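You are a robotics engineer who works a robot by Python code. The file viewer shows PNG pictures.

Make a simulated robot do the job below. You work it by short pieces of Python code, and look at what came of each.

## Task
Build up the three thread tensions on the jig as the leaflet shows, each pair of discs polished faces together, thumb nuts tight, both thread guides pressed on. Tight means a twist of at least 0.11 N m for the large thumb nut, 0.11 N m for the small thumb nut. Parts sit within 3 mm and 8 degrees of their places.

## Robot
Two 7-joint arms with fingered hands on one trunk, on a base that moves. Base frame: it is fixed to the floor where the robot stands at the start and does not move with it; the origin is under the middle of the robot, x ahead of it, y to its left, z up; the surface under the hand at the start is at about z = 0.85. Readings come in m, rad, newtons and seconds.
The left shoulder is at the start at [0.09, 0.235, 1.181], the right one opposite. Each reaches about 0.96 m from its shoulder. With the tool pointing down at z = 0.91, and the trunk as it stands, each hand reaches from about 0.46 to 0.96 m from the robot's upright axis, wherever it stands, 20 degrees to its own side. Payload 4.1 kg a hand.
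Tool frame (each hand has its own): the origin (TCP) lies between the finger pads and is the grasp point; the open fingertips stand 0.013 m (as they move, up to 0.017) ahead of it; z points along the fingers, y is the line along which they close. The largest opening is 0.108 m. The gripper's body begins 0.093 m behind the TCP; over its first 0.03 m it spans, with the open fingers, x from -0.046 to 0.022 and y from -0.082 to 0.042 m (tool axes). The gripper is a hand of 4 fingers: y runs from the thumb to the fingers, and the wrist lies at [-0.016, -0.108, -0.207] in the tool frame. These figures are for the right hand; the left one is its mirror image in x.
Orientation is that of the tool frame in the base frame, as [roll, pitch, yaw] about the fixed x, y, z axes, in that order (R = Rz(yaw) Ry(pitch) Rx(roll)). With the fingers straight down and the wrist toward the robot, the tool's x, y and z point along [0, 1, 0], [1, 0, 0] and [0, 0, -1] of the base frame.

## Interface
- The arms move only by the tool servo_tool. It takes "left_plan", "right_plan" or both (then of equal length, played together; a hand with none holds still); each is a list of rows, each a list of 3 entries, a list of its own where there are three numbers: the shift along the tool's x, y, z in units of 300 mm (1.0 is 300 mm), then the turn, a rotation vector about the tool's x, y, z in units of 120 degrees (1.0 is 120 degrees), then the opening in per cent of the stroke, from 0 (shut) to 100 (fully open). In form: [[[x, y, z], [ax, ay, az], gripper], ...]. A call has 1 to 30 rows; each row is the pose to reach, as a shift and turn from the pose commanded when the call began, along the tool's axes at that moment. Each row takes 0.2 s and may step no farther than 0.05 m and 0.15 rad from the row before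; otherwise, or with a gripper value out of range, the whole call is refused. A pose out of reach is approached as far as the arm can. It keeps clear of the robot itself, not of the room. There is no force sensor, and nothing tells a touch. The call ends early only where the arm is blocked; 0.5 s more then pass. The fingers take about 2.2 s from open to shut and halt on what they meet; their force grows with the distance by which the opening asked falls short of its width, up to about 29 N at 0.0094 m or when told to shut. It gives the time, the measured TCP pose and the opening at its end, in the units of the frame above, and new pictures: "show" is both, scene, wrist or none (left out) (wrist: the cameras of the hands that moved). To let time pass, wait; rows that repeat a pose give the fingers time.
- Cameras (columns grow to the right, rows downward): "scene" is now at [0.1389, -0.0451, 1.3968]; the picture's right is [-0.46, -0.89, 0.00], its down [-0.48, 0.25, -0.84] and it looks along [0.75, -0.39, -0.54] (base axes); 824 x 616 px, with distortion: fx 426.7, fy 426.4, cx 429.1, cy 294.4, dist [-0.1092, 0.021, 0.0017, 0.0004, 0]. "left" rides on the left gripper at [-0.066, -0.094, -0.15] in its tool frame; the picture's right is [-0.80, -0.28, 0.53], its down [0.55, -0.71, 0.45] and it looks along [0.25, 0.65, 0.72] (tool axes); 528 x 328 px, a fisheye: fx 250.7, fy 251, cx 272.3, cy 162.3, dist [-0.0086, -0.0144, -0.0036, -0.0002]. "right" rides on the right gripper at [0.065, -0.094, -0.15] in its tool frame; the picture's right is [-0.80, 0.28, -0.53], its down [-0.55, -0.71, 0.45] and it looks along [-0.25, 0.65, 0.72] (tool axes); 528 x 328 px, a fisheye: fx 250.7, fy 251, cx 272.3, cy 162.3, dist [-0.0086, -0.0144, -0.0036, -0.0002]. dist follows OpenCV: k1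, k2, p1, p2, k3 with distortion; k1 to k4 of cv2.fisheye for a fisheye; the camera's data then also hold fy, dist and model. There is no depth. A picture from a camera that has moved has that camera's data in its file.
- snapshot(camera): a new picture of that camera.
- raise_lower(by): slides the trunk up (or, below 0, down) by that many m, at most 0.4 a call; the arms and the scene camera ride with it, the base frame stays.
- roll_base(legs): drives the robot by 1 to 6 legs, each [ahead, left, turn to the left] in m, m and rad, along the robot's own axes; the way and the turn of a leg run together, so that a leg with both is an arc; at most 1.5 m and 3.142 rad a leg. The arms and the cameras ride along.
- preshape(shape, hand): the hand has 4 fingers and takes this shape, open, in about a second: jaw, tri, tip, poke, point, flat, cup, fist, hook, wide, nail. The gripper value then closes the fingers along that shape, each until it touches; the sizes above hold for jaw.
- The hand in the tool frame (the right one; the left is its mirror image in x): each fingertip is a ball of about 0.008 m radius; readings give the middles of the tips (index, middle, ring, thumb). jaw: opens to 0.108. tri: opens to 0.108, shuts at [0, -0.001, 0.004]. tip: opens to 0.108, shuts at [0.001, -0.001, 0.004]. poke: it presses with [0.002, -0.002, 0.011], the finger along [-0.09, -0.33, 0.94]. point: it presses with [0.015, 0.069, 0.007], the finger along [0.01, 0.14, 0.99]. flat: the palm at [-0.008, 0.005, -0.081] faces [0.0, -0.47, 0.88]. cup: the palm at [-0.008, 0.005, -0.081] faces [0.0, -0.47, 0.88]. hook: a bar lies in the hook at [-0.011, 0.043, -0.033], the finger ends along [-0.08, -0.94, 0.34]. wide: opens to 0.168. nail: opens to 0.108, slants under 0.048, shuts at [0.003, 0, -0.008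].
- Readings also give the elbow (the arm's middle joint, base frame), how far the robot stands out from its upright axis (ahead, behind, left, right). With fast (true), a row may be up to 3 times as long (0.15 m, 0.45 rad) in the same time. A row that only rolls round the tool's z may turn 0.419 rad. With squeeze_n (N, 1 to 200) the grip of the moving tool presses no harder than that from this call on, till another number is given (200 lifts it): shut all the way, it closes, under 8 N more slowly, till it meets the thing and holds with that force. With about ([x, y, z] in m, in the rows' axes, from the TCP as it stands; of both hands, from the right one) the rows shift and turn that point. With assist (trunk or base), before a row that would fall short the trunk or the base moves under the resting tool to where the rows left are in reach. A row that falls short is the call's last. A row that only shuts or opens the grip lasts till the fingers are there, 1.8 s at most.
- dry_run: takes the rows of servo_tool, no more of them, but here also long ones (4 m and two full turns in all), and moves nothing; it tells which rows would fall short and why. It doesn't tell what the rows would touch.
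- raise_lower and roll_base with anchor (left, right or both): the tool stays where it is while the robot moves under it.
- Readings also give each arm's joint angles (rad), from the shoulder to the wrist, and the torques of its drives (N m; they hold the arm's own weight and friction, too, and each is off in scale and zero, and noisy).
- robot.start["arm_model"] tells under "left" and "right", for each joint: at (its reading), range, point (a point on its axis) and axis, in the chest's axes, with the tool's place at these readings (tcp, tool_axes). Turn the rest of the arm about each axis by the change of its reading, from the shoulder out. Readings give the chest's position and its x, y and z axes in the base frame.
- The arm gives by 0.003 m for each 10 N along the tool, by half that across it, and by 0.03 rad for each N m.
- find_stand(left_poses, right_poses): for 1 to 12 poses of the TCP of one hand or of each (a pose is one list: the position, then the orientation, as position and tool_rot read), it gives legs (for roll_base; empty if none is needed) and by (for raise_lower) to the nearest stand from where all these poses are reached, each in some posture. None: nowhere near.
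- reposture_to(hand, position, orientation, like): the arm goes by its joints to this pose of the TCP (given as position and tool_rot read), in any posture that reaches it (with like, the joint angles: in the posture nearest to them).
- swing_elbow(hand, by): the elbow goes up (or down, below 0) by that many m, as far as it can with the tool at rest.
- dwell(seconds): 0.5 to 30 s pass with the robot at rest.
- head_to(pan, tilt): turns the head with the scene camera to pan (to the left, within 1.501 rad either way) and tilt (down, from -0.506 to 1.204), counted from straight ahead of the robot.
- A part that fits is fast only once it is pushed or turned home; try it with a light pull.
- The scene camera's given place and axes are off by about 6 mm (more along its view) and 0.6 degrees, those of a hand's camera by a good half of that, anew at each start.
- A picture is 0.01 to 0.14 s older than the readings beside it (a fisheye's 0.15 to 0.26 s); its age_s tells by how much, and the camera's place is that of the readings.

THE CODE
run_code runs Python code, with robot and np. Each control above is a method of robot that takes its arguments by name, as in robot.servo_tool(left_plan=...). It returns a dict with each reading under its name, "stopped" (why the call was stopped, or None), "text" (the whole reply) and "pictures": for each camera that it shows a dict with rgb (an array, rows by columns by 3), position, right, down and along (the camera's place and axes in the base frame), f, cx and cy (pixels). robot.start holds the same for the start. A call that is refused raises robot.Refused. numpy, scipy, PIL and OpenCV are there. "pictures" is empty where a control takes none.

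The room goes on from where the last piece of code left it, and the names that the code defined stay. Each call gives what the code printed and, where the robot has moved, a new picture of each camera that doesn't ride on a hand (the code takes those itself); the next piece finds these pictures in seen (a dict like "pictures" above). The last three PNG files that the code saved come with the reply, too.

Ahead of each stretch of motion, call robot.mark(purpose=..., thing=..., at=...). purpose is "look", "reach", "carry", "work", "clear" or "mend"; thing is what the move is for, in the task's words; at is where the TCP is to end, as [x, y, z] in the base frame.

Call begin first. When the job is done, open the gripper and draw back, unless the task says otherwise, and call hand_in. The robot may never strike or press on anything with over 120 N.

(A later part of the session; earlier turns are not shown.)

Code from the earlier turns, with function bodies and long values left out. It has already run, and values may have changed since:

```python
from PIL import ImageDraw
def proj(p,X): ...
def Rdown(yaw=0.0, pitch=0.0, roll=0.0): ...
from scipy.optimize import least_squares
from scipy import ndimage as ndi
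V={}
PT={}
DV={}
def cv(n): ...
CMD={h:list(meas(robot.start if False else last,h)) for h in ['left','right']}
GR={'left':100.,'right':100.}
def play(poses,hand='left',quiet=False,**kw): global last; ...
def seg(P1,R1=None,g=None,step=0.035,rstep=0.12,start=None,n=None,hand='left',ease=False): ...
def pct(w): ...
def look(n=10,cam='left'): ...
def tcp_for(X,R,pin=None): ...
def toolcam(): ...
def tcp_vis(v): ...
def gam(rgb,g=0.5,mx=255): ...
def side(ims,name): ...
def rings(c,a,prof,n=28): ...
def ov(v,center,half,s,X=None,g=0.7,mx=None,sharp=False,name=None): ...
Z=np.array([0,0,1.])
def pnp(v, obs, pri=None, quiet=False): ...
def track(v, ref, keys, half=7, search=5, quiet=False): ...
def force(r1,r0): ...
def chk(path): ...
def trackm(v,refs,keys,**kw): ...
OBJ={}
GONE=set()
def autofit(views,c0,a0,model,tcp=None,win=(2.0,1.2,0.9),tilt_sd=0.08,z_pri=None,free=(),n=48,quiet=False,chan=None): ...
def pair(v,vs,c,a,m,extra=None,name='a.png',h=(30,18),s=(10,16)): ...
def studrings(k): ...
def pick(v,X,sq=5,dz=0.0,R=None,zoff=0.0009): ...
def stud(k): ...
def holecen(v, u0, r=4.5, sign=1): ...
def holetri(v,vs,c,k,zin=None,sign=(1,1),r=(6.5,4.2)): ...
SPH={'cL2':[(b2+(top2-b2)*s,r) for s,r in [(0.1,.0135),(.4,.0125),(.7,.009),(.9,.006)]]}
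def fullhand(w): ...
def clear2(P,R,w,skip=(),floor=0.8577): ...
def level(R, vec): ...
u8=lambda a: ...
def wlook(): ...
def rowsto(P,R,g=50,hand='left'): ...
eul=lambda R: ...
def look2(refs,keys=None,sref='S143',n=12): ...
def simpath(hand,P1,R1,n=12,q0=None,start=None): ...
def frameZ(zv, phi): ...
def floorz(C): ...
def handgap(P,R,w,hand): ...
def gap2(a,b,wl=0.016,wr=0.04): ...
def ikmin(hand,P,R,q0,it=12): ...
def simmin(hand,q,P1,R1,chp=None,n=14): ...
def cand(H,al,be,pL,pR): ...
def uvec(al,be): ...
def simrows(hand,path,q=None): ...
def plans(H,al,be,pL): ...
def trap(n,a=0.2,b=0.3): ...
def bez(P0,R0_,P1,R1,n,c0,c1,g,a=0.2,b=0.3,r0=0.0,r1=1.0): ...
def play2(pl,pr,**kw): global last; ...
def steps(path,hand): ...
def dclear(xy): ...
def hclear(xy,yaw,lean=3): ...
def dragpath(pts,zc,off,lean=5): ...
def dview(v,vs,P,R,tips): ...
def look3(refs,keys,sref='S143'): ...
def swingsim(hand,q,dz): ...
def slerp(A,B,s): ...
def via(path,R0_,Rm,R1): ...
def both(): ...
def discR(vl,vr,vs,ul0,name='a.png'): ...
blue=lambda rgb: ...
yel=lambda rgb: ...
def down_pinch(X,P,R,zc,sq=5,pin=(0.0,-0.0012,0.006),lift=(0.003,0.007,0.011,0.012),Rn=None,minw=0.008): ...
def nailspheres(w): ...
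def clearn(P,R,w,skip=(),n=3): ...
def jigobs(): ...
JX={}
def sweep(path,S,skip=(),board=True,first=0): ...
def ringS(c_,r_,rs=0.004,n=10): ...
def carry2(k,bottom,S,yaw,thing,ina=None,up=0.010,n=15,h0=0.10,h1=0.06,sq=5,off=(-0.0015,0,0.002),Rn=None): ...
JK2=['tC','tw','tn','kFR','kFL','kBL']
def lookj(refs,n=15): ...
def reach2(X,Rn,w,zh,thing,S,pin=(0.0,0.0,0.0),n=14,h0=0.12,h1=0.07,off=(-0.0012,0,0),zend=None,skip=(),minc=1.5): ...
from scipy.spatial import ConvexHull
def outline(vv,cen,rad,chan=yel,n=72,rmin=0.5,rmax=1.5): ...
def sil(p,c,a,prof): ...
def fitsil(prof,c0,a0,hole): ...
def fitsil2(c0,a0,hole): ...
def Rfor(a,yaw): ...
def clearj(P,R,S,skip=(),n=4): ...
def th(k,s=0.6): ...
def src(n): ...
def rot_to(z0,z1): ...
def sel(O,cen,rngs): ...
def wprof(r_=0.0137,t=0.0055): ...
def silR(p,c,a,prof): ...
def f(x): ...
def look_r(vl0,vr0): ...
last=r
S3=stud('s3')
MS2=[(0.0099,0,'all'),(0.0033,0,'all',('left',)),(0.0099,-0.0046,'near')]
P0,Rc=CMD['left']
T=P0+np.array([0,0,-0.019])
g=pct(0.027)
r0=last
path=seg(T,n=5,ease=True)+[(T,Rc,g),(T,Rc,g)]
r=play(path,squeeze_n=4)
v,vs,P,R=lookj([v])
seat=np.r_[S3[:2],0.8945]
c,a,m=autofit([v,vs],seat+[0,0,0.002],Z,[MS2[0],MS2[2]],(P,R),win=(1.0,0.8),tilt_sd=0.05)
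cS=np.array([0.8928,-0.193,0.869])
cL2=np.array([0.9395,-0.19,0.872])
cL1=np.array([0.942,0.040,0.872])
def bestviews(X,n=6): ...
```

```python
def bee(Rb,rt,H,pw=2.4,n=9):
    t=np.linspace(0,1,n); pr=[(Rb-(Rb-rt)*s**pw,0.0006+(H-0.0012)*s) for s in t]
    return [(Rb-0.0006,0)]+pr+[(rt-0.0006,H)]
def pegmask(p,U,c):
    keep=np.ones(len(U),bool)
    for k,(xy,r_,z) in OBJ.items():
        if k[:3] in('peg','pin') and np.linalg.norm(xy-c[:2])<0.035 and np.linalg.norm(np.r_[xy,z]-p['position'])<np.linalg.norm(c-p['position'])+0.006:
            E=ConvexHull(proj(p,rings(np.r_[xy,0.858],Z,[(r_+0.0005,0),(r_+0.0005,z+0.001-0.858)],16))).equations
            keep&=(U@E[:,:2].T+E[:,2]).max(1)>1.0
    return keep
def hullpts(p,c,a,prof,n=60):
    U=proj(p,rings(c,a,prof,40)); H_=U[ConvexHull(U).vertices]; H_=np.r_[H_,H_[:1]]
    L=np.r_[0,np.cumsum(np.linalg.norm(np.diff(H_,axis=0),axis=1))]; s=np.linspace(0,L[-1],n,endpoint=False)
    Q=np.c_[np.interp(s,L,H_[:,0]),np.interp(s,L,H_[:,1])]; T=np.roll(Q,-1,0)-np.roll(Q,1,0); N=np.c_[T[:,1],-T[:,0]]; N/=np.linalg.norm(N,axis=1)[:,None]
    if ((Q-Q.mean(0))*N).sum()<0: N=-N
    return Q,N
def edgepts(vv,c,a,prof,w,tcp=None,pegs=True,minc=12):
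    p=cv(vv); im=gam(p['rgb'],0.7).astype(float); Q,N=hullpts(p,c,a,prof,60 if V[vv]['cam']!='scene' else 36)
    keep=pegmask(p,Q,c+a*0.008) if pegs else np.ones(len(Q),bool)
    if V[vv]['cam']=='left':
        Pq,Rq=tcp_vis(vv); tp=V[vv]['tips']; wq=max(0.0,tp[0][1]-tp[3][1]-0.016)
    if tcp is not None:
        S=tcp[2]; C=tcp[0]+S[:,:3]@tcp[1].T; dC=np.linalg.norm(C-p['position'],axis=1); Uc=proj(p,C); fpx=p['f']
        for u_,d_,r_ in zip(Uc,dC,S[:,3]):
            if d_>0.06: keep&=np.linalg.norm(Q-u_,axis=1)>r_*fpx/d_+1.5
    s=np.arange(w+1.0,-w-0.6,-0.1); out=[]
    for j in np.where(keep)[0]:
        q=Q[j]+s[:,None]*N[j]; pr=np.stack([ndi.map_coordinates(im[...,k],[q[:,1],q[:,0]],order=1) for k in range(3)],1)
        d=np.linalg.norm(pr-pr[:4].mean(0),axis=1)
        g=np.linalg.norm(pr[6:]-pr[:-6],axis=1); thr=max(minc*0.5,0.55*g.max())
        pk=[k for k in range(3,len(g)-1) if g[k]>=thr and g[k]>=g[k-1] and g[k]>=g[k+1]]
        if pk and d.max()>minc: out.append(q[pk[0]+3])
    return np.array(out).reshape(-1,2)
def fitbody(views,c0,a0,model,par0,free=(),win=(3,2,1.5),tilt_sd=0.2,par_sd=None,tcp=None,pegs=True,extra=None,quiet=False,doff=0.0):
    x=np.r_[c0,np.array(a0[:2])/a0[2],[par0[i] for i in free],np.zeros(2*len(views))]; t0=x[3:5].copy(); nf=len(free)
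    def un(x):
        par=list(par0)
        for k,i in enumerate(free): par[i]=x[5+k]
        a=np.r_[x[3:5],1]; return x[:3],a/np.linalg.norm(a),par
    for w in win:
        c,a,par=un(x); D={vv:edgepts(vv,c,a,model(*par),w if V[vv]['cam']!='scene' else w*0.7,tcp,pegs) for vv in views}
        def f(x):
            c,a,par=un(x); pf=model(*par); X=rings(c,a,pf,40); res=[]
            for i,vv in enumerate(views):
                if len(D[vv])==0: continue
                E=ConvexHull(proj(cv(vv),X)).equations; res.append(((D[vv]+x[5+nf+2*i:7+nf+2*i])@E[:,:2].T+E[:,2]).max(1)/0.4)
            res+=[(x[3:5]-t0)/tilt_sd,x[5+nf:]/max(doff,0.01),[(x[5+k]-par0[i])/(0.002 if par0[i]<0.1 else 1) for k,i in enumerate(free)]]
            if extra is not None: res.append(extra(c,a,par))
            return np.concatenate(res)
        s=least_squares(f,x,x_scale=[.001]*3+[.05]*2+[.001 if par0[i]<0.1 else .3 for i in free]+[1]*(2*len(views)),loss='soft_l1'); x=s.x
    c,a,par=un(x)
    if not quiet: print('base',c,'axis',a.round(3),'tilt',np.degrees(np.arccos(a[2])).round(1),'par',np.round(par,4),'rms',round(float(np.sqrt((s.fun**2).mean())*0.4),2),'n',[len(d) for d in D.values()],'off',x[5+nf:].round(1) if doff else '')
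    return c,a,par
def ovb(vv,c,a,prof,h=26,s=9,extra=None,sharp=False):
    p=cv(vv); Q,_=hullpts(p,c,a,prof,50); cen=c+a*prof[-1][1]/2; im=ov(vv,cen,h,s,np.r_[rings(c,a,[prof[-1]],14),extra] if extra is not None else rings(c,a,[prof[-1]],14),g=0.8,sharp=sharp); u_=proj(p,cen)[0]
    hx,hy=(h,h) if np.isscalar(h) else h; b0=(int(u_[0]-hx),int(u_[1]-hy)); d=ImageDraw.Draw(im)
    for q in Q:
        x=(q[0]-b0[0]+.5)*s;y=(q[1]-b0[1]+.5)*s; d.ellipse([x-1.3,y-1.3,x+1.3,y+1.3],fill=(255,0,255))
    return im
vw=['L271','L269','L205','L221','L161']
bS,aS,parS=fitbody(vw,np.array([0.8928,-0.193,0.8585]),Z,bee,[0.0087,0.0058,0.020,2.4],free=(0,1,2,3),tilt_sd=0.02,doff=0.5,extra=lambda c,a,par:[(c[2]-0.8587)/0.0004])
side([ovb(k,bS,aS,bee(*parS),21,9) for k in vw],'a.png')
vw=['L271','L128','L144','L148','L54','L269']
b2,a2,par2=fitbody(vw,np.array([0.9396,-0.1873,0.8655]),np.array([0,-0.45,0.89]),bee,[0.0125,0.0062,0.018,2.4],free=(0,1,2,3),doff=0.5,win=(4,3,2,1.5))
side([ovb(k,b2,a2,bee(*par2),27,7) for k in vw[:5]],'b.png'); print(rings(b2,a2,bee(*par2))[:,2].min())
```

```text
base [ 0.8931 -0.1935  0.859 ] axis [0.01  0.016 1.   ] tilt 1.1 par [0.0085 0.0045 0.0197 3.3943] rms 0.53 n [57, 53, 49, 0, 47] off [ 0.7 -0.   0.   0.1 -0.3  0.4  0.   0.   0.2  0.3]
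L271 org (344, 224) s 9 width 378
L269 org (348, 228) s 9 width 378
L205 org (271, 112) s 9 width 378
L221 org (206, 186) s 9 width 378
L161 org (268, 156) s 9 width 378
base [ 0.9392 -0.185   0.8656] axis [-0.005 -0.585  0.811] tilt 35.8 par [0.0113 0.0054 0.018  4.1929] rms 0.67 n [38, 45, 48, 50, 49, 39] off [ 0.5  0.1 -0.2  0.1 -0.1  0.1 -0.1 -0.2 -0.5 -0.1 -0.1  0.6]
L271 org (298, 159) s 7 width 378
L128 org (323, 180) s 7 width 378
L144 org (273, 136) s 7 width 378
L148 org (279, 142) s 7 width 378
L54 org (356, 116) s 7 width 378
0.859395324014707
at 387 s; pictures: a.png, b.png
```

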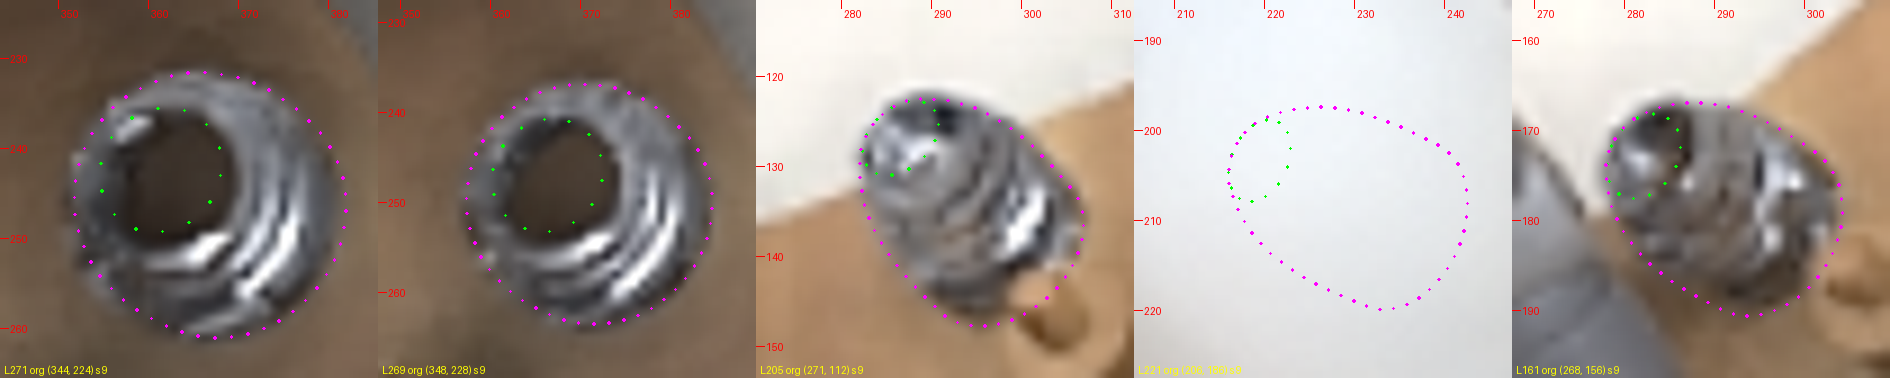

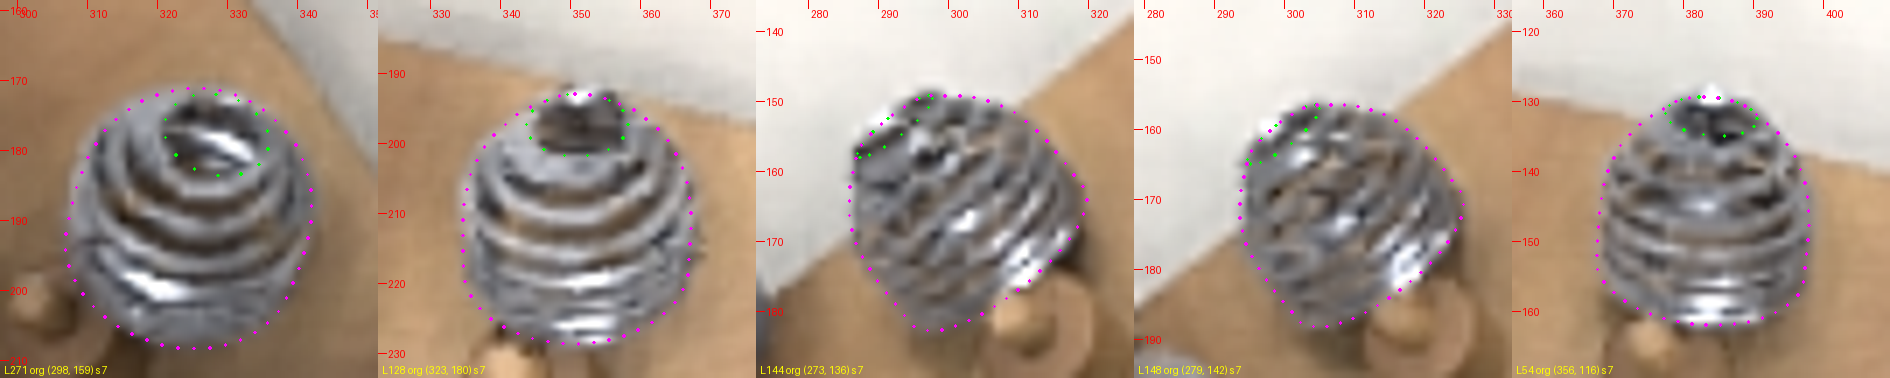

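```python
parL=[0.0113,0.0056,0.0185,3.8]
vw=['L118','L116','L76','L74','L271','L269']
b1,a1,par1=fitbody(vw,np.array([0.9385,0.0425,0.8656]),np.array([0.4,-0.42,0.81]),bee,parL,doff=0.6,win=(4,3,2,1.5))
side([ovb(k,b1,a1,bee(*par1),26 if i<4 else 20,7 if i<4 else 9) for i,k in enumerate(vw[:5])],'a.png'); print(rings(b1,a1,bee(*par1))[:,2].min())
for nm,X in (('nL1',PT['nL1']),('nS',PT['nS']),('nL2',np.array([0.89,0.06,0.872]))): print(nm,[(float(b[0]),)+b[1:] for b in bestviews(X,14)])
```

```text
base [0.9409 0.0396 0.8652] axis [-0.115 -0.229  0.967] tilt 14.9 par [0.0113 0.0056 0.0185 3.8   ] rms 0.77 n [49, 49, 43, 22, 58, 57] off [ 0.2 -0.1  0.3  0.3  0.2 -0.5  0.1  0.  -1.1 -0.3 -0.2 -0.2]
L118 org (310, 189) s 7 width 364
L116 org (321, 194) s 7 width 364
L76 org (180, 224) s 7 width 364
L74 org (194, 227) s 7 width 364
L271 org (116, 277) s 9 width 360
0.8625062707397226
nL1 [(0.102, 'L140', [384.0, 279.0], 47, 160), (0.102, 'L141', [388.0, 276.0], 46, 160), (0.119, 'L134', [389.0, 307.0], 53, 179), (0.136, 'L144', [409.0, 301.0], 7, -161), (0.137, 'L146', [409.0, 301.0], 7, -161), (0.15, 'L148', [409.0, 298.0], 6, -164), (0.15, 'L155', [372.0, 247.0], 18, 100), (0.15, 'L157', [374.0, 249.0], 18, 99), (0.151, 'L159', [373.0, 248.0], 17, 99), (0.161, 'L108', [374.0, 228.0], 17, 155), (0.164, 'L54', [334.0, 308.0], 19, -137), (0.17, 'L153', [382.0, 249.0], 16, 98), (0.172, 'L205', [256.0, 284.0], 36, 176), (0.182, 'L52', [342.0, 306.0], 17, -136)]
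nS [(0.154, 'L29', [391.0, 259.0], 9, 98), (0.161, 'L43', [436.0, 209.0], 17, 91), (0.162, 'L45', [436.0, 210.0], 16, 91), (0.164, 'L201', [454.0, 297.0], 9, -47), (0.168, 'L155', [494.0, 121.0], 32, -2), (0.169, 'L157', [495.0, 122.0], 32, -3), (0.17, 'L159', [494.0, 123.0], 31, -3), (0.174, 'L76', [349.0, 185.0], 28, 130), (0.175, 'L199', [450.0, 295.0], 8, -46), (0.175, 'L27', [394.0, 260.0], 8, 96), (0.181, 'L41', [432.0, 220.0], 14, 92), (0.186, 'L153', [492.0, 136.0], 29, -2), (0.191, 'L74', [356.0, 193.0], 25, 130), (0.196, 'L86', [255.0, 251.0], 37, -163)]
nL2 [(0.159, 'L118', [386.0, 279.0], 7, -163), (0.178, 'L116', [393.0, 278.0], 6, -167), (0.199, 'L76', [243.0, 290.0], 39, -168), (0.214, 'L74', [257.0, 290.0], 35, -169), (0.228, 'L64', [214.0, 255.0], 46, 152), (0.243, 'L62', [229.0, 258.0], 43, 151), (0.27, 'L86', [171.0, 286.0], 54, -146), (0.283, 'L84', [185.0, 288.0], 51, -146), (0.344, 'L4', [137.0, 251.0], 63, -118), (0.346, 'L3', [137.0, 251.0], 63, -118), (0.379, 'L2', [169.0, 257.0], 56, -119), (0.518, 'L1', [282.0, 227.0], 34, -141), (0.547, 'L231', [165.0, 308.0], 75, -137), (0.552, 'L0', [359.0, 121.0], 39, 169)]
at 387 s; pictures: a.png
```

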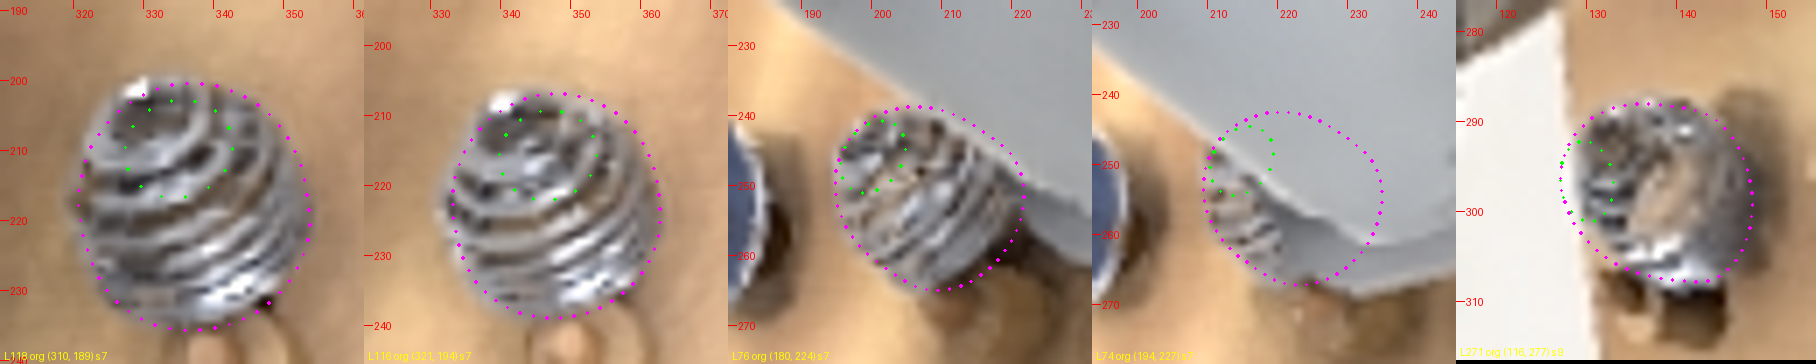

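```python
tops={'L118':(331.2,205.8),'L116':(343.0,211.3)}
ex=lambda c,a,par:np.r_[np.concatenate([(proj(cv(k),c+a*0.0183)[0]-u_)/0.25 for k,u_ in tops.items()]),(rings(c,a,bee(*par))[:,2].min()-0.8595)/0.0003]
b1,a1,par1=fitbody(['L118','L116','L271','L269'],np.array([0.939,0.0435,0.8656]),np.array([0.45,-0.37,0.81]),bee,parL,doff=0.6,win=(3,2,1.5),extra=ex)
side([ovb(k,b1,a1,bee(*par1),26 if i<3 else 20,7 if i<3 else 9) for i,k in enumerate(['L118','L116','L76','L271'])]+[ovb('S292',b1,a1,bee(*par1),14,13,sharp=True)],'a.png')
print((b1[:2]-OBJ['peg20'][0])*1000,(b2[:2]-OBJ['peg24'][0])*1000)
side([ov(k,PT['nL1']-[0,0,0.006],h,s) for k,h,s in (('L140',46,5),('L144',36,6),('L155',32,7),('L205',30,8))],'b.png')
side([ov(k,X,h,s) for k,X,h,s in (('L29',PT['nS'],26,8),('L76',PT['nS'],26,8),('L118',np.array([0.89,0.06,0.872]),32,7),('L76',np.array([0.89,0.06,0.872]),28,8))],'c.png')
```

```text
base [0.9413 0.0383 0.8628] axis [ 0.14  -0.26   0.955] tilt 17.2 par [0.0113 0.0056 0.0185 3.8   ] rms 0.76 n [48, 45, 51, 52] off [ 0.2 -1.2 -0.  -0.7  0.1 -0.9 -0.2 -0.9]
L118 org (309, 187) s 7 width 364
L116 org (320, 192) s 7 width 364
L76 org (180, 222) s 7 width 364
L271 org (118, 275) s 9 width 360
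S292 org (227, 263) s 13 width 364
[ 11.8259 -12.485 ] [  2.3506 -11.3831]
L140 org (348, 228) s 5 width 460
L144 org (374, 263) s 6 width 432
L155 org (342, 216) s 7 width 448
L205 org (230, 254) s 8 width 480
L29 org (364, 232) s 8 width 416
L76 org (323, 158) s 8 width 416
L118 org (354, 247) s 7 width 448
L76 org (215, 261) s 8 width 448
at 387 s; pictures: a.png, b.png, c.png
```

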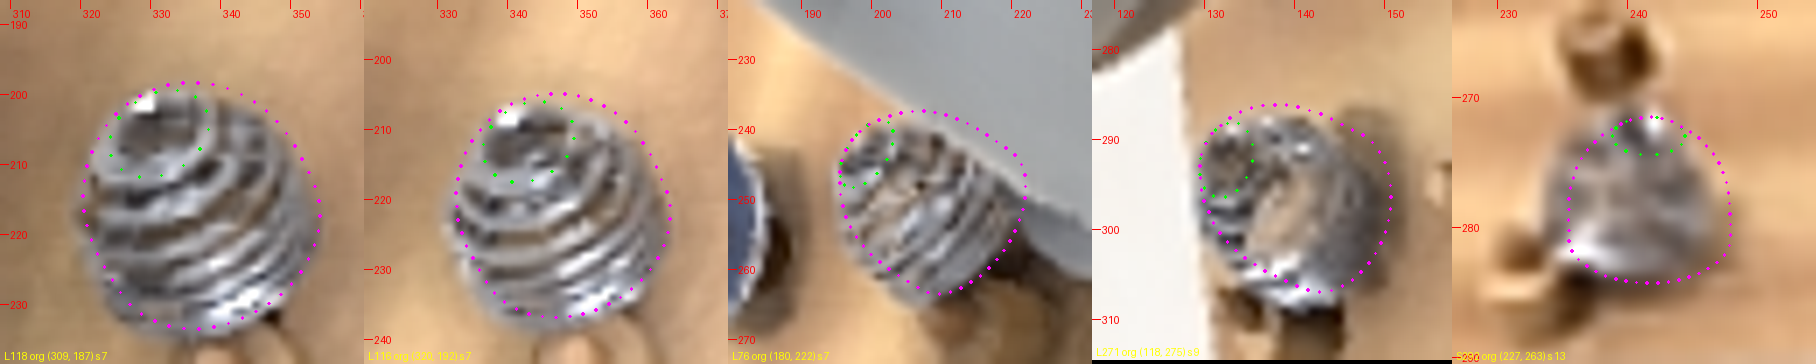

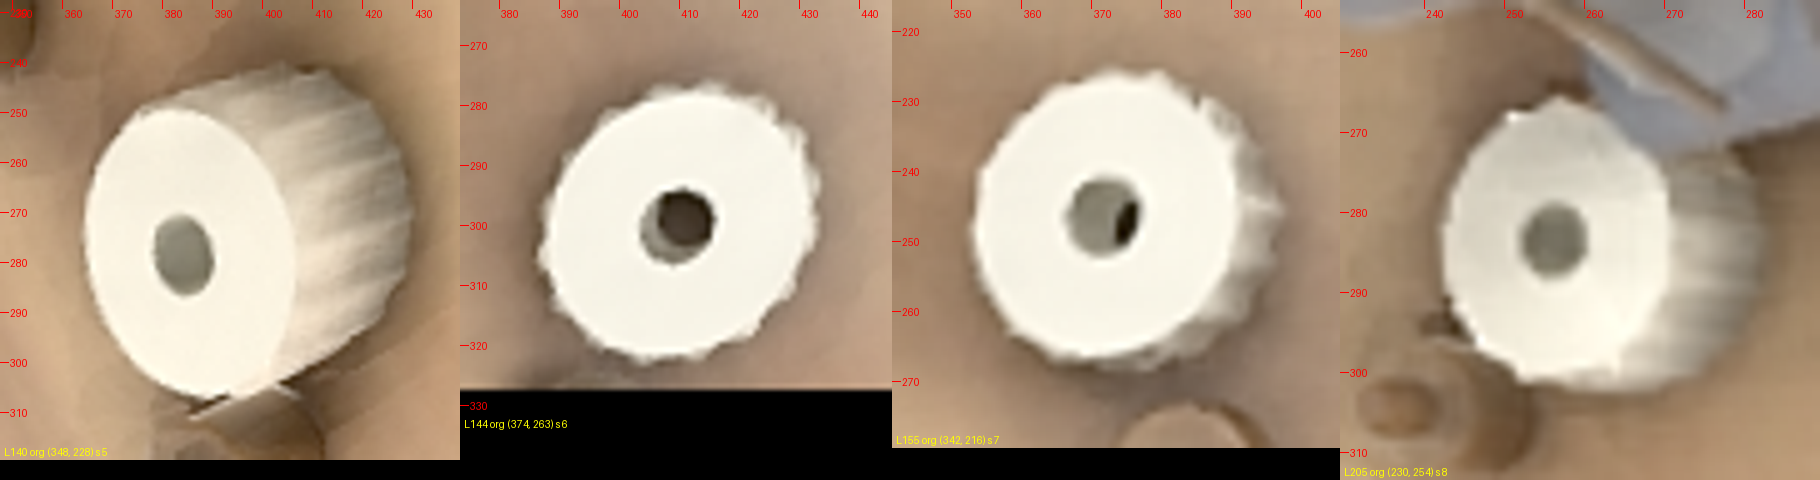

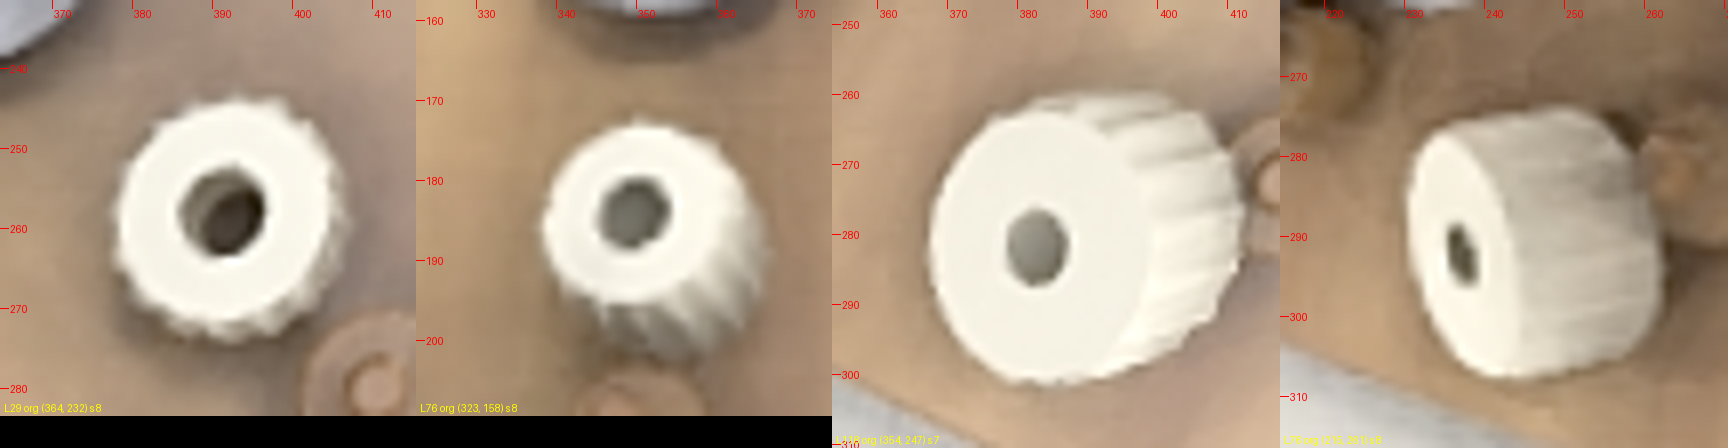

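```python
def springS(b,a,par):
    return [(b+a*z,r_) for r_,z in ((par[0]*0.98,0.004),(par[0]*0.97,0.008),(par[0]*0.8,0.012))]
SPH['cL2']=springS(b2,a2,parL); OBJ['cS']=(bS[:2],0.0085,0.8787)
pinS=np.array([0.0002,-0.0012,0.0035])
G2=b2+a2*0.0075; GS=bS+[0,0,0.0095]; print(G2,GS)
def fl(l): return [(k,float(x)) for k,x in l]
for yw in (-15,0,15,25):
    for f_ in (1,0.6,0.3):
        a_=a2*f_+Z*(1-f_); a_/=np.linalg.norm(a_); Rn=Rfor(a_,yw); T=tcp_for(G2,Rn,pinS)
        path=seg(T+[0,0,0.06],Rn,n=16)+[(T,Rn,0)]; res=simrows('left',path)
        print('cL2',yw,f_,fl(clear2(T,Rn,0.030,skip=('cL2',))),np.round(res[1:5],3))
for yw in (-70,-50,-30,-10,0,10,20,30,45):
    Rn=Rdown(yw); T=tcp_for(GS,Rn,pinS); print('cS',yw,fl(clear2(T,Rn,0.024,skip=('cS',))),fl(clear2(T,Rn,0.024,skip=('cS','cL2')))[:2])
```

```text
[ 0.9391 -0.1894  0.8717] [ 0.8931 -0.1935  0.8685]
cL2 -15 1 [('cS', 2.4), ('peg24', 9.2), ('pin24', 11.6)] [0.    0.424 0.499 1.067]
cL2 -15 0.6 [('cS', 3.1), ('peg24', 8.4), ('pin24', 11.2)] [0.    0.517 0.616 1.065]
cL2 -15 0.3 [('cS', 3.7), ('peg24', 7.9), ('pin24', 11.0)] [0.    0.517 0.725 1.064]
cL2 0 1 [('cS', -1.5), ('peg24', 11.2), ('pin24', 14.8)] [0.    0.301 0.377 1.065]
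cL2 0 0.6 [('cS', -0.6), ('peg24', 11.2), ('pin24', 14.8)] [0.    0.394 0.474 1.063]
cL2 0 0.3 [('cS', -0.1), ('peg24', 11.2), ('pin24', 14.7)] [0.    0.487 0.571 1.061]
cL2 15 1 [('cS', 1.3), ('floor', 12.4), ('peg24', 13.4)] [0.    0.184 0.265 1.062]
cL2 15 0.6 [('cS', 0.7), ('peg24', 13.8), ('floor', 16.1)] [0.    0.255 0.336 1.06 ]
cL2 15 0.3 [('cS', 0.9), ('peg24', 13.5), ('peg34', 16.7)] [0.    0.331 0.417 1.052]
cL2 25 1 [('cS', 5.9), ('floor', 9.2), ('peg24', 13.1)] [0.    0.118 0.203 1.058]
cL2 25 0.6 [('cS', 5.0), ('peg24', 11.9), ('floor', 14.1)] [0.    0.171 0.254 1.054]
cL2 25 0.3 [('cS', 4.6), ('peg24', 11.2), ('pin24', 14.5)] [0.    0.234 0.321 1.047]
cS -70 [('peg14', -7.0), ('pin14', -6.0), ('floor', 17.3)] [('peg14', -7.0), ('pin14', -6.0)]
cS -50 [('pin14', -7.4), ('peg14', -7.0), ('floor', 17.3)] [('pin14', -7.4), ('peg14', -7.0)]
cS -30 [('peg14', -4.2), ('pin14', -0.3), ('cL2', 10.6)] [('peg14', -4.2), ('pin14', -0.3)]
cS -10 [('peg14', 2.2), ('cL2', 2.5), ('pin14', 6.2)] [('peg14', 2.2), ('pin14', 6.2)]
cS 0 [('cL2', 0.8), ('peg14', 5.3), ('pin14', 9.3)] [('peg14', 5.3), ('pin14', 9.3)]
cS 10 [('cL2', 0.9), ('peg14', 8.3), ('peg24', 11.2)] [('peg14', 8.3), ('peg24', 11.2)]
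cS 20 [('cL2', 3.0), ('pin24', 9.7), ('peg24', 9.8)] [('pin24', 9.7), ('peg24', 9.8)]
cS 30 [('cL2', 6.4), ('pin24', 9.8), ('peg24', 9.8)] [('pin24', 9.8), ('peg24', 9.8)]
cS 45 [('cL2', 12.2), ('peg14', 12.4), ('peg24', 12.6)] [('peg14', 12.4), ('peg24', 12.6)]
at 387 s; pictures: none, as the robot has not moved
```

```python
P0,Rc=CMD['left']; g=GR['left']
Rn=Rdown(27); TS=tcp_for(GS,Rn,pinS); H=np.r_[TS[:2]+[0.0012,0],0.896]
up=[(P0+[0,0,dz],Rc,g) for dz in (0.005,0.017,0.034,0.05)]+[(P0+[0.004,0.004,0.060],Rc,g)]
path=bez(up[-1][0],Rc,H,Rn,17,np.array([0.03,0.03,0.015]),np.array([0,0,0.05]),pct(0.024),a=0.15,b=0.3,r0=0,r1=0.95); path+=[path[-1]]
res=simrows('left',up+path); print(np.round(res[1:5],2),res[0].round(2),sweep(up+path,fullhand(0.024),first=6))
print(clearj(up[-1][0],Rc,fullhand(0.108)))
robot.mark(purpose='reach',thing='small spring',at=TS.tolist())
r=play(up)
r=robot.preshape(shape='tip',hand='left'); last=r; GR['left']=100
print(steps(path,'left')); assert chk(path) and steps(path,'left')[1]<0.15 and res[4]>0.98
r=play(path)
def lookb(refs,keys=('nL1','nS','cBR','cFR','kBL'),n=12):
    v=look(n); o=trackm(v,list(refs),[k for k in keys if k not in GONE])
    if len(o)>=2: pnp(v,o,pri=np.r_[[.002]*3,[.002]*3])
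    else: DV[v]=np.zeros(6); print('few points',o)
    vs=look(6,'scene'); pnp(vs,track(vs,'S143',JK2+[k for k in ('nL1','nS') if k not in GONE],5,3),quiet=True)
    P,R=tcp_vis(v); tips=P+np.array(last['left_fingertips'])[[0,3]]@R.T; print('tcp',P,((P-CMD['left'][0])*1000).round(1))
    return v,vs,P,R,tips
v,vs,P,R,tips=lookb(['L269','L273','L277','L199','L142'])
b_,a_,_=fitbody([v],bS,Z,bee,parS,tilt_sd=0.005,win=(2.5,1.5),tcp=(P,R,fullhand(0.024)),extra=lambda c,a,par:[(c[2]-0.859)/0.0001])
side([ovb(v,b_,a_,bee(*parS),44,9,tips),ovb(vs,b_,a_,bee(*parS),22,18,tips,sharp=True)],'a.png')
```

```text
[0.   0.24 0.26 1.05] [ 1.13  0.46 -1.1   1.6   0.56 -1.74  1.66] [('cS', 9.0), ('cL2', 14.2), ('pin24', 20.8), ('pin14', 22.6)]
[('s2', 22.1), ('w2', 41.8), ('d2', 42.4), ('g1', 47.2)]
t=388.1 P=[ 0.705  -0.3687  0.9495] yaw=-80.0 dP(mm)=[-2.2 -0.4  1.7] dR(mrad)=[-7.  4.  2.] w=0.0261 stopped=None
  tips [[-0.0004, 0.0215, -0.0071], [0.0087, -0.0025, -0.0507], [0.0273, -0.0065, -0.0596], [-0.0004, -0.0222, -0.0093]] 
  q [1.265, 0.559, -1.183, 2.065, 1.086, -1.066, 0.347] elbow [0.6317, 0.0804, 1.1049] tau [14.7, 0.72, 11.36, 0.67, -0.84, 1.06, 0.17]
(0.021, 0.149)
18 every row is in reach
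t=393.1 P=[ 0.8942 -0.1923  0.8961] yaw=27.1 dP(mm)=[-1.2  0.8  0.1] dR(mrad)=[-1. -1.  1.] w=0.0243 stopped=None
  tips [[-0.0005, 0.019, 0.0036], [0.0087, -0.0025, -0.0507], [0.0273, -0.0065, -0.0596], [0.0009, -0.0213, 0.0037]] 
  q [1.119, 0.464, -1.096, 1.628, 0.555, -1.756, 1.665] elbow [0.614, 0.0654, 1.0467] tau [16.31, 3.31, 9.3, 2.01, -1.29, -0.07, 0.13]
view L293
L293 dv [-1.  -0.7 -0.3 -1.5 -1.4  4. ] res {'nS': [0.3, 0.3], 'cBR': [-0.3, -0.3]}
view S294
tcp [ 0.8936 -0.1924  0.8979] [-1.8  0.7  1.9]
base [ 0.8935 -0.192   0.859 ] axis [-0.002  0.     1.   ] tilt 0.1 par [0.0085 0.0045 0.0197 3.3943] rms 0.68 n [41] off 
L293 org (250, 173) s 9 width 792
S294 org (339, 264) s 18 width 792
at 393 s; pictures: scene, a.png
```

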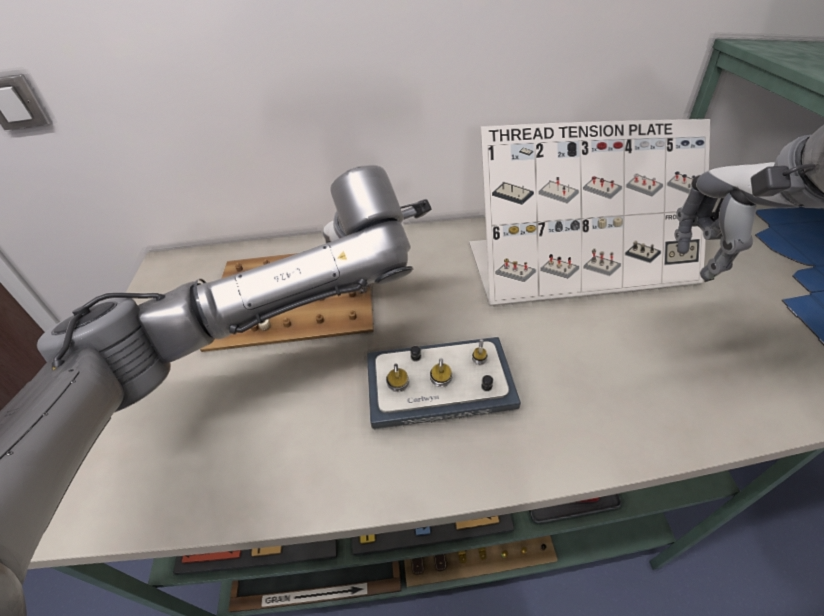

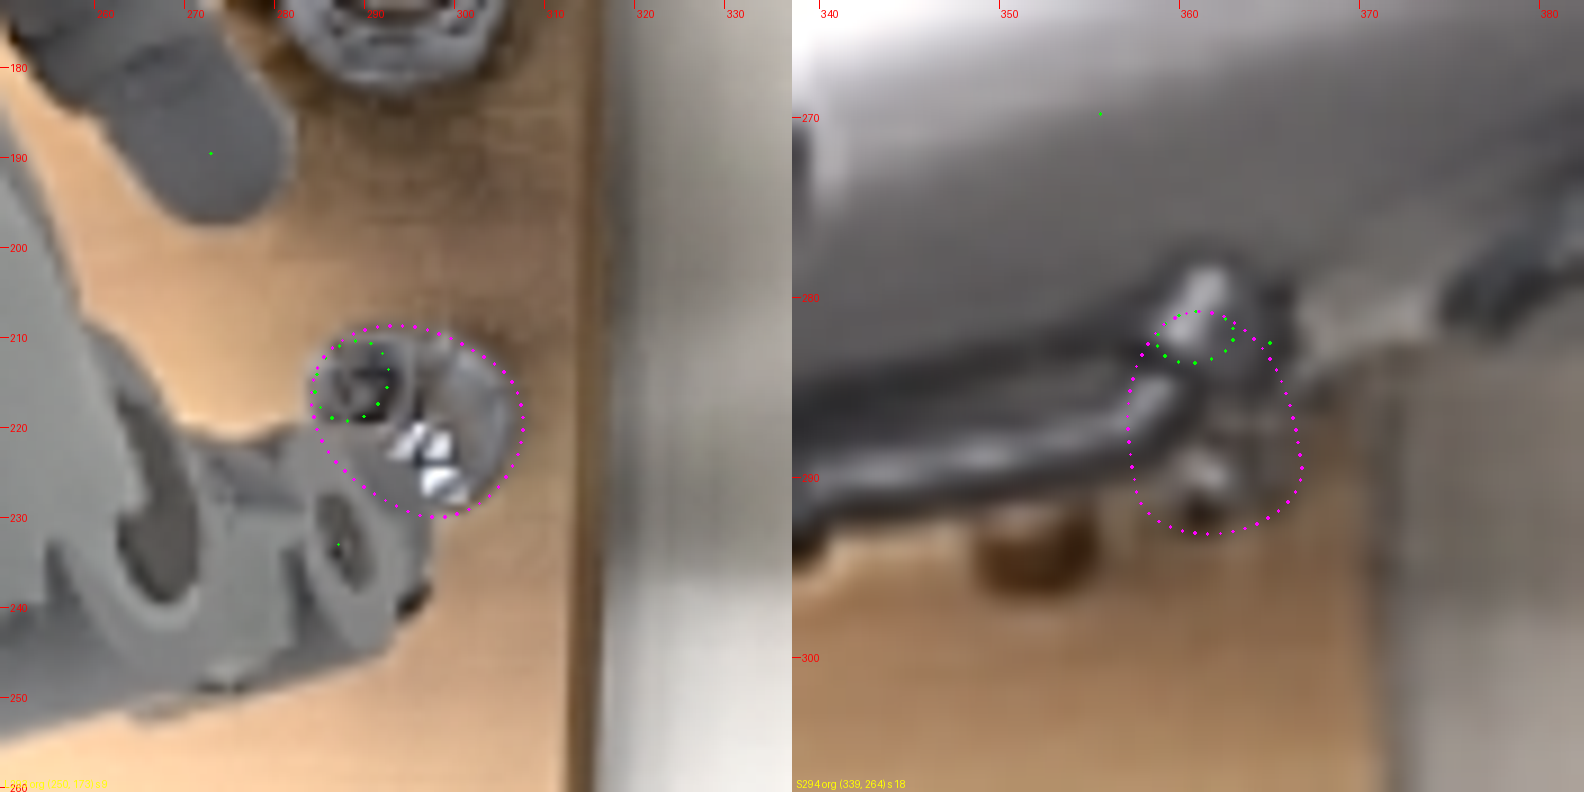

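```python
r=down_pinch(b_+[0,0,0.0095],P,R,0.8712,sq=5,pin=(0.0002,-0.0012,0.0035),lift=(0.003,0.009,0.017,0.024),minw=0.006)
v,vs,P,R,tips=lookb([v],keys=('nS','cBR','nL1','cFR'))
b0=P+R@np.array([0.0002,-0.0012,0.013])
b_,a_,_=fitbody([v],b0,Z,bee,parS,tilt_sd=0.05,win=(2.5,1.5),tcp=(P,R,fullhand(0.011)),pegs=False,extra=lambda c,a,par:[(c[2]-b0[2])/0.0005])
print('in hand',(R.T@(b_-P)*1000).round(1),R.T@a_)
side([ovb(v,b_,a_,bee(*parS),36,10,tips),ovb(vs,b_,a_,bee(*parS),22,16,tips,sharp=True)],'a.png')
```

```text
t=394.9 P=[ 0.8948 -0.1922  0.8721] yaw=27.1 dP(mm)=[-1.6  0.1  0.9] dR(mrad)=[ 0. -3.  1.] w=0.0114 stopped=None
  tips [[-0.0007, 0.0153, 0.0047], [0.0087, -0.0025, -0.0507], [0.0273, -0.0065, -0.0596], [-0.0001, -0.0147, 0.0034]] 
  q [1.089, 0.454, -1.115, 1.6, 0.522, -1.716, 1.67] elbow [0.6082, 0.0636, 1.0349] tau [15.65, 1.85, 7.95, 3.03, -0.66, -0.12, 0.07]
t=396.0 P=[ 0.8951 -0.1922  0.8935] yaw=27.1 dP(mm)=[-1.3  0.1 -1.7] dR(mrad)=[-1. -1.  1.] w=0.0131 stopped=None
  tips [[-0.0008, 0.0131, 0.0044], [0.0085, -0.0023, -0.0599], [0.0265, -0.0066, -0.0684], [-0.0002, -0.0139, 0.0028]] 
  q [1.122, 0.468, -1.101, 1.627, 0.559, -1.749, 1.669] elbow [0.6172, 0.0642, 1.0453] tau [17.23, 2.03, 9.56, 2.49, -1.14, -0.18, 0.1]
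view L295
L295 dv [-1.6  0.4 -2.6 -0.8 -0.4  0.3] res {'nS': [1.6, -0.3], 'cBR': [0.1, -0.1], 'nL1': [-3.5, 0.9]}
view S296
tcp [ 0.8935 -0.1914  0.8937] [-2.9  0.9 -1.5]
base [ 0.8948 -0.191   0.8809] axis [-0.253  0.083  0.964] tilt 15.4 par [0.0085 0.0045 0.0197 3.3943] rms 0.85 n [27] off 
in hand [-0.2  1.3 12.8] [ 0.1862 -0.1865 -0.9647]
L295 org (241, 174) s 10 width 720
S296 org (337, 255) s 16 width 704
at 396 s; pictures: scene, a.png
```

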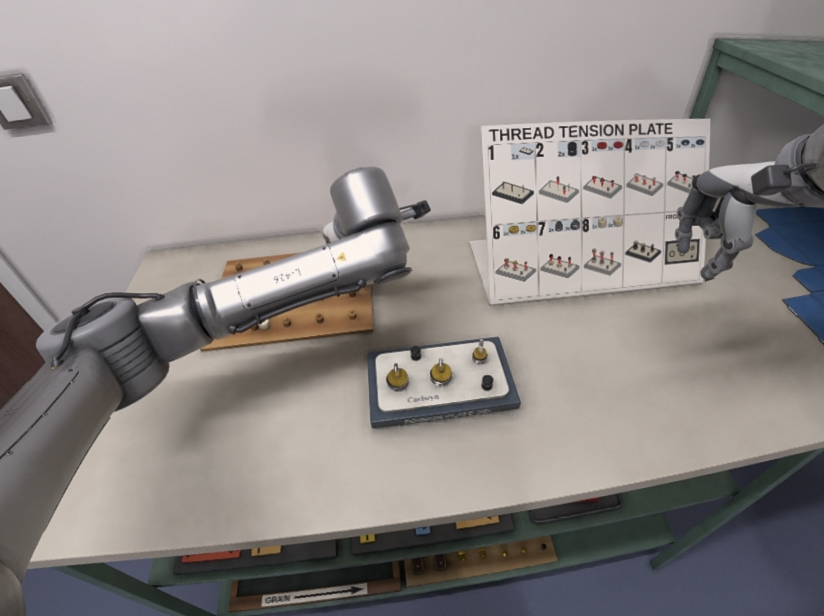

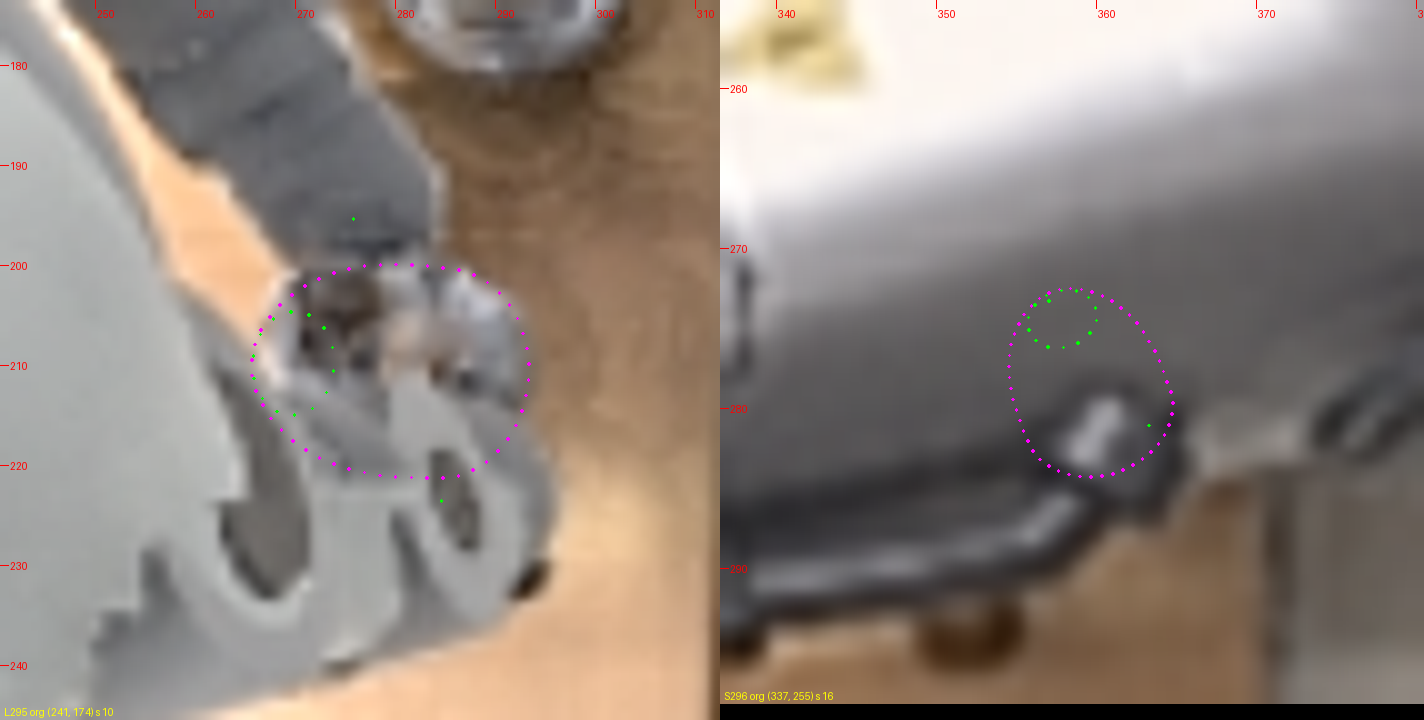

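```python
tc=toolcam(); print(proj(tc,np.array([[0.0,-0.0004,-0.0067],[0.0,-0.0004,0.013]])))
OBJ.pop('cS',None)
bottom=np.array([0.0,-0.0004,0.013])
Sn=np.r_[fullhand(0.011),[[0,0,0.0065,0.0085],[0,0,0,0.008]],ringS(np.array([0,0,0.0105]),0.0085,0.003)]
r=carry2('s3',bottom,Sn,-72,'small spring onto right stud',up=0.008,n=17,h0=0.08,h1=0.05,sq=5,off=(-0.0015,0.0003,0.0012))
v,vs,P,R=lookj(['L285','L287','L235','L225','L90'])
b0=P+R@bottom
side([ovb(v,b0,Z,bee(*parS),30,12,studrings('s3')),ovb(vs,b0,Z,bee(*parS),18,20,studrings('s3'),sharp=True)],'a.png')
```

```text
[[272.4646 205.1725]
 [285.545  212.767 ]]
[('s3', 4.6), ('pin14', 18.0), ('cL2', 20.6), ('peg14', 21.4)] (0.027, 0.177) [0.   0.25 0.48 1.05]
18 every row is in reach
Traceback (most recent call last):
  File "code243", line 5, in <module>
    r=carry2('s3',bottom,Sn,-72,'small spring onto right stud',up=0.008,n=17,h0=0.08,h1=0.05,sq=5,off=(-0.0015,0.0003,0.0012))
  File "code165", line 25, in carry2
    assert chk(path) and sw[0][1]>1.5 and res[4]>0.97 and steps(path,'left')[1]<0.15
           ^^^^^^^^^^^^^^^^^^^^^^^^^^^^^^^^^^^^^^^^^^^^^^^^^^^^^^^^^^^^^^^^^^^^^^^^^
AssertionError
at 396 s; pictures: scene
```

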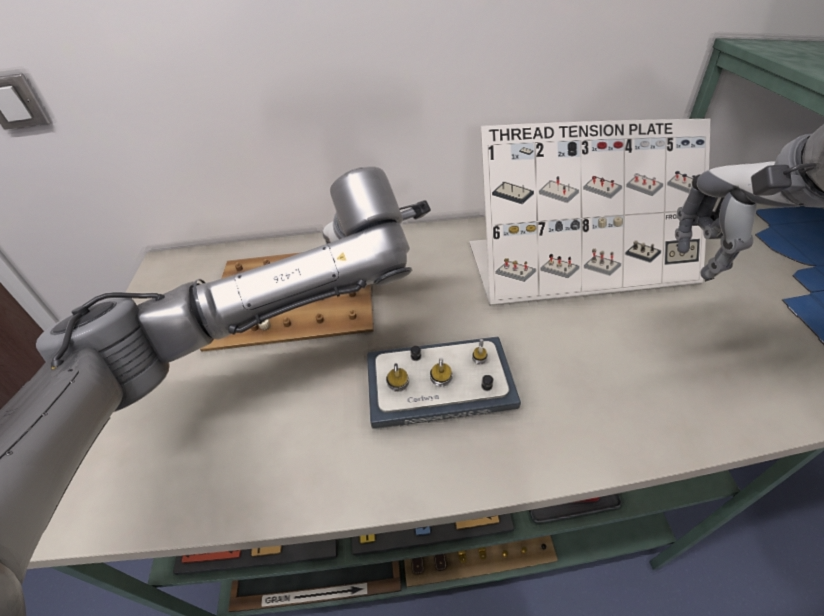

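```python
r=carry2('s3',bottom,Sn,-68,'small spring onto right stud',up=0.008,n=20,h0=0.08,h1=0.05,sq=5,off=(-0.0015,0.0003,0.0012))
v,vs,P,R=lookj(['L285','L287','L235','L225','L90'])
b0=P+R@bottom
side([ovb(v,b0,Z,bee(*parS),30,12,studrings('s3')),ovb(vs,b0,Z,bee(*parS),18,20,studrings('s3'),sharp=True)],'a.png')
```

```text
[('s3', 4.6), ('pin14', 17.0), ('cL2', 19.6), ('peg14', 20.1)] (0.023, 0.144) [0.   0.24 0.46 1.05]
21 every row is in reach
t=400.3 P=[ 0.6972 -0.3701  0.9437] yaw=-67.8 dP(mm)=[-2.   0.4  1.1] dR(mrad)=[-5. -1.  3.] w=0.0132 stopped=None
  tips [[-0.0008, 0.0131, 0.0044], [0.0099, -0.0025, -0.0609], [0.0272, -0.0055, -0.0687], [-0.0002, -0.0139, 0.0028]] 
  q [1.185, 0.501, -1.115, 2.073, 1.0, -1.211, 0.567] elbow [0.6247, 0.0721, 1.0739] tau [14.52, 1.69, 10.98, 1.15, -0.98, 0.93, 0.19]
view L297
L297 dv [-0.2  0.6  1.6  0.2 -0.1 -0.2] res {'tn': [-0.1, 0.2], 'kFR': [-0.1, 0.1], 'p2t': [0.2, -0.3]}
view S298
tcp [ 0.6973 -0.37    0.947 ] [-1.9  0.5  4.4]
L297 org (249, 179) s 12 width 720
S298 org (463, 311) s 20 width 720
at 400 s; pictures: scene, a.png
```

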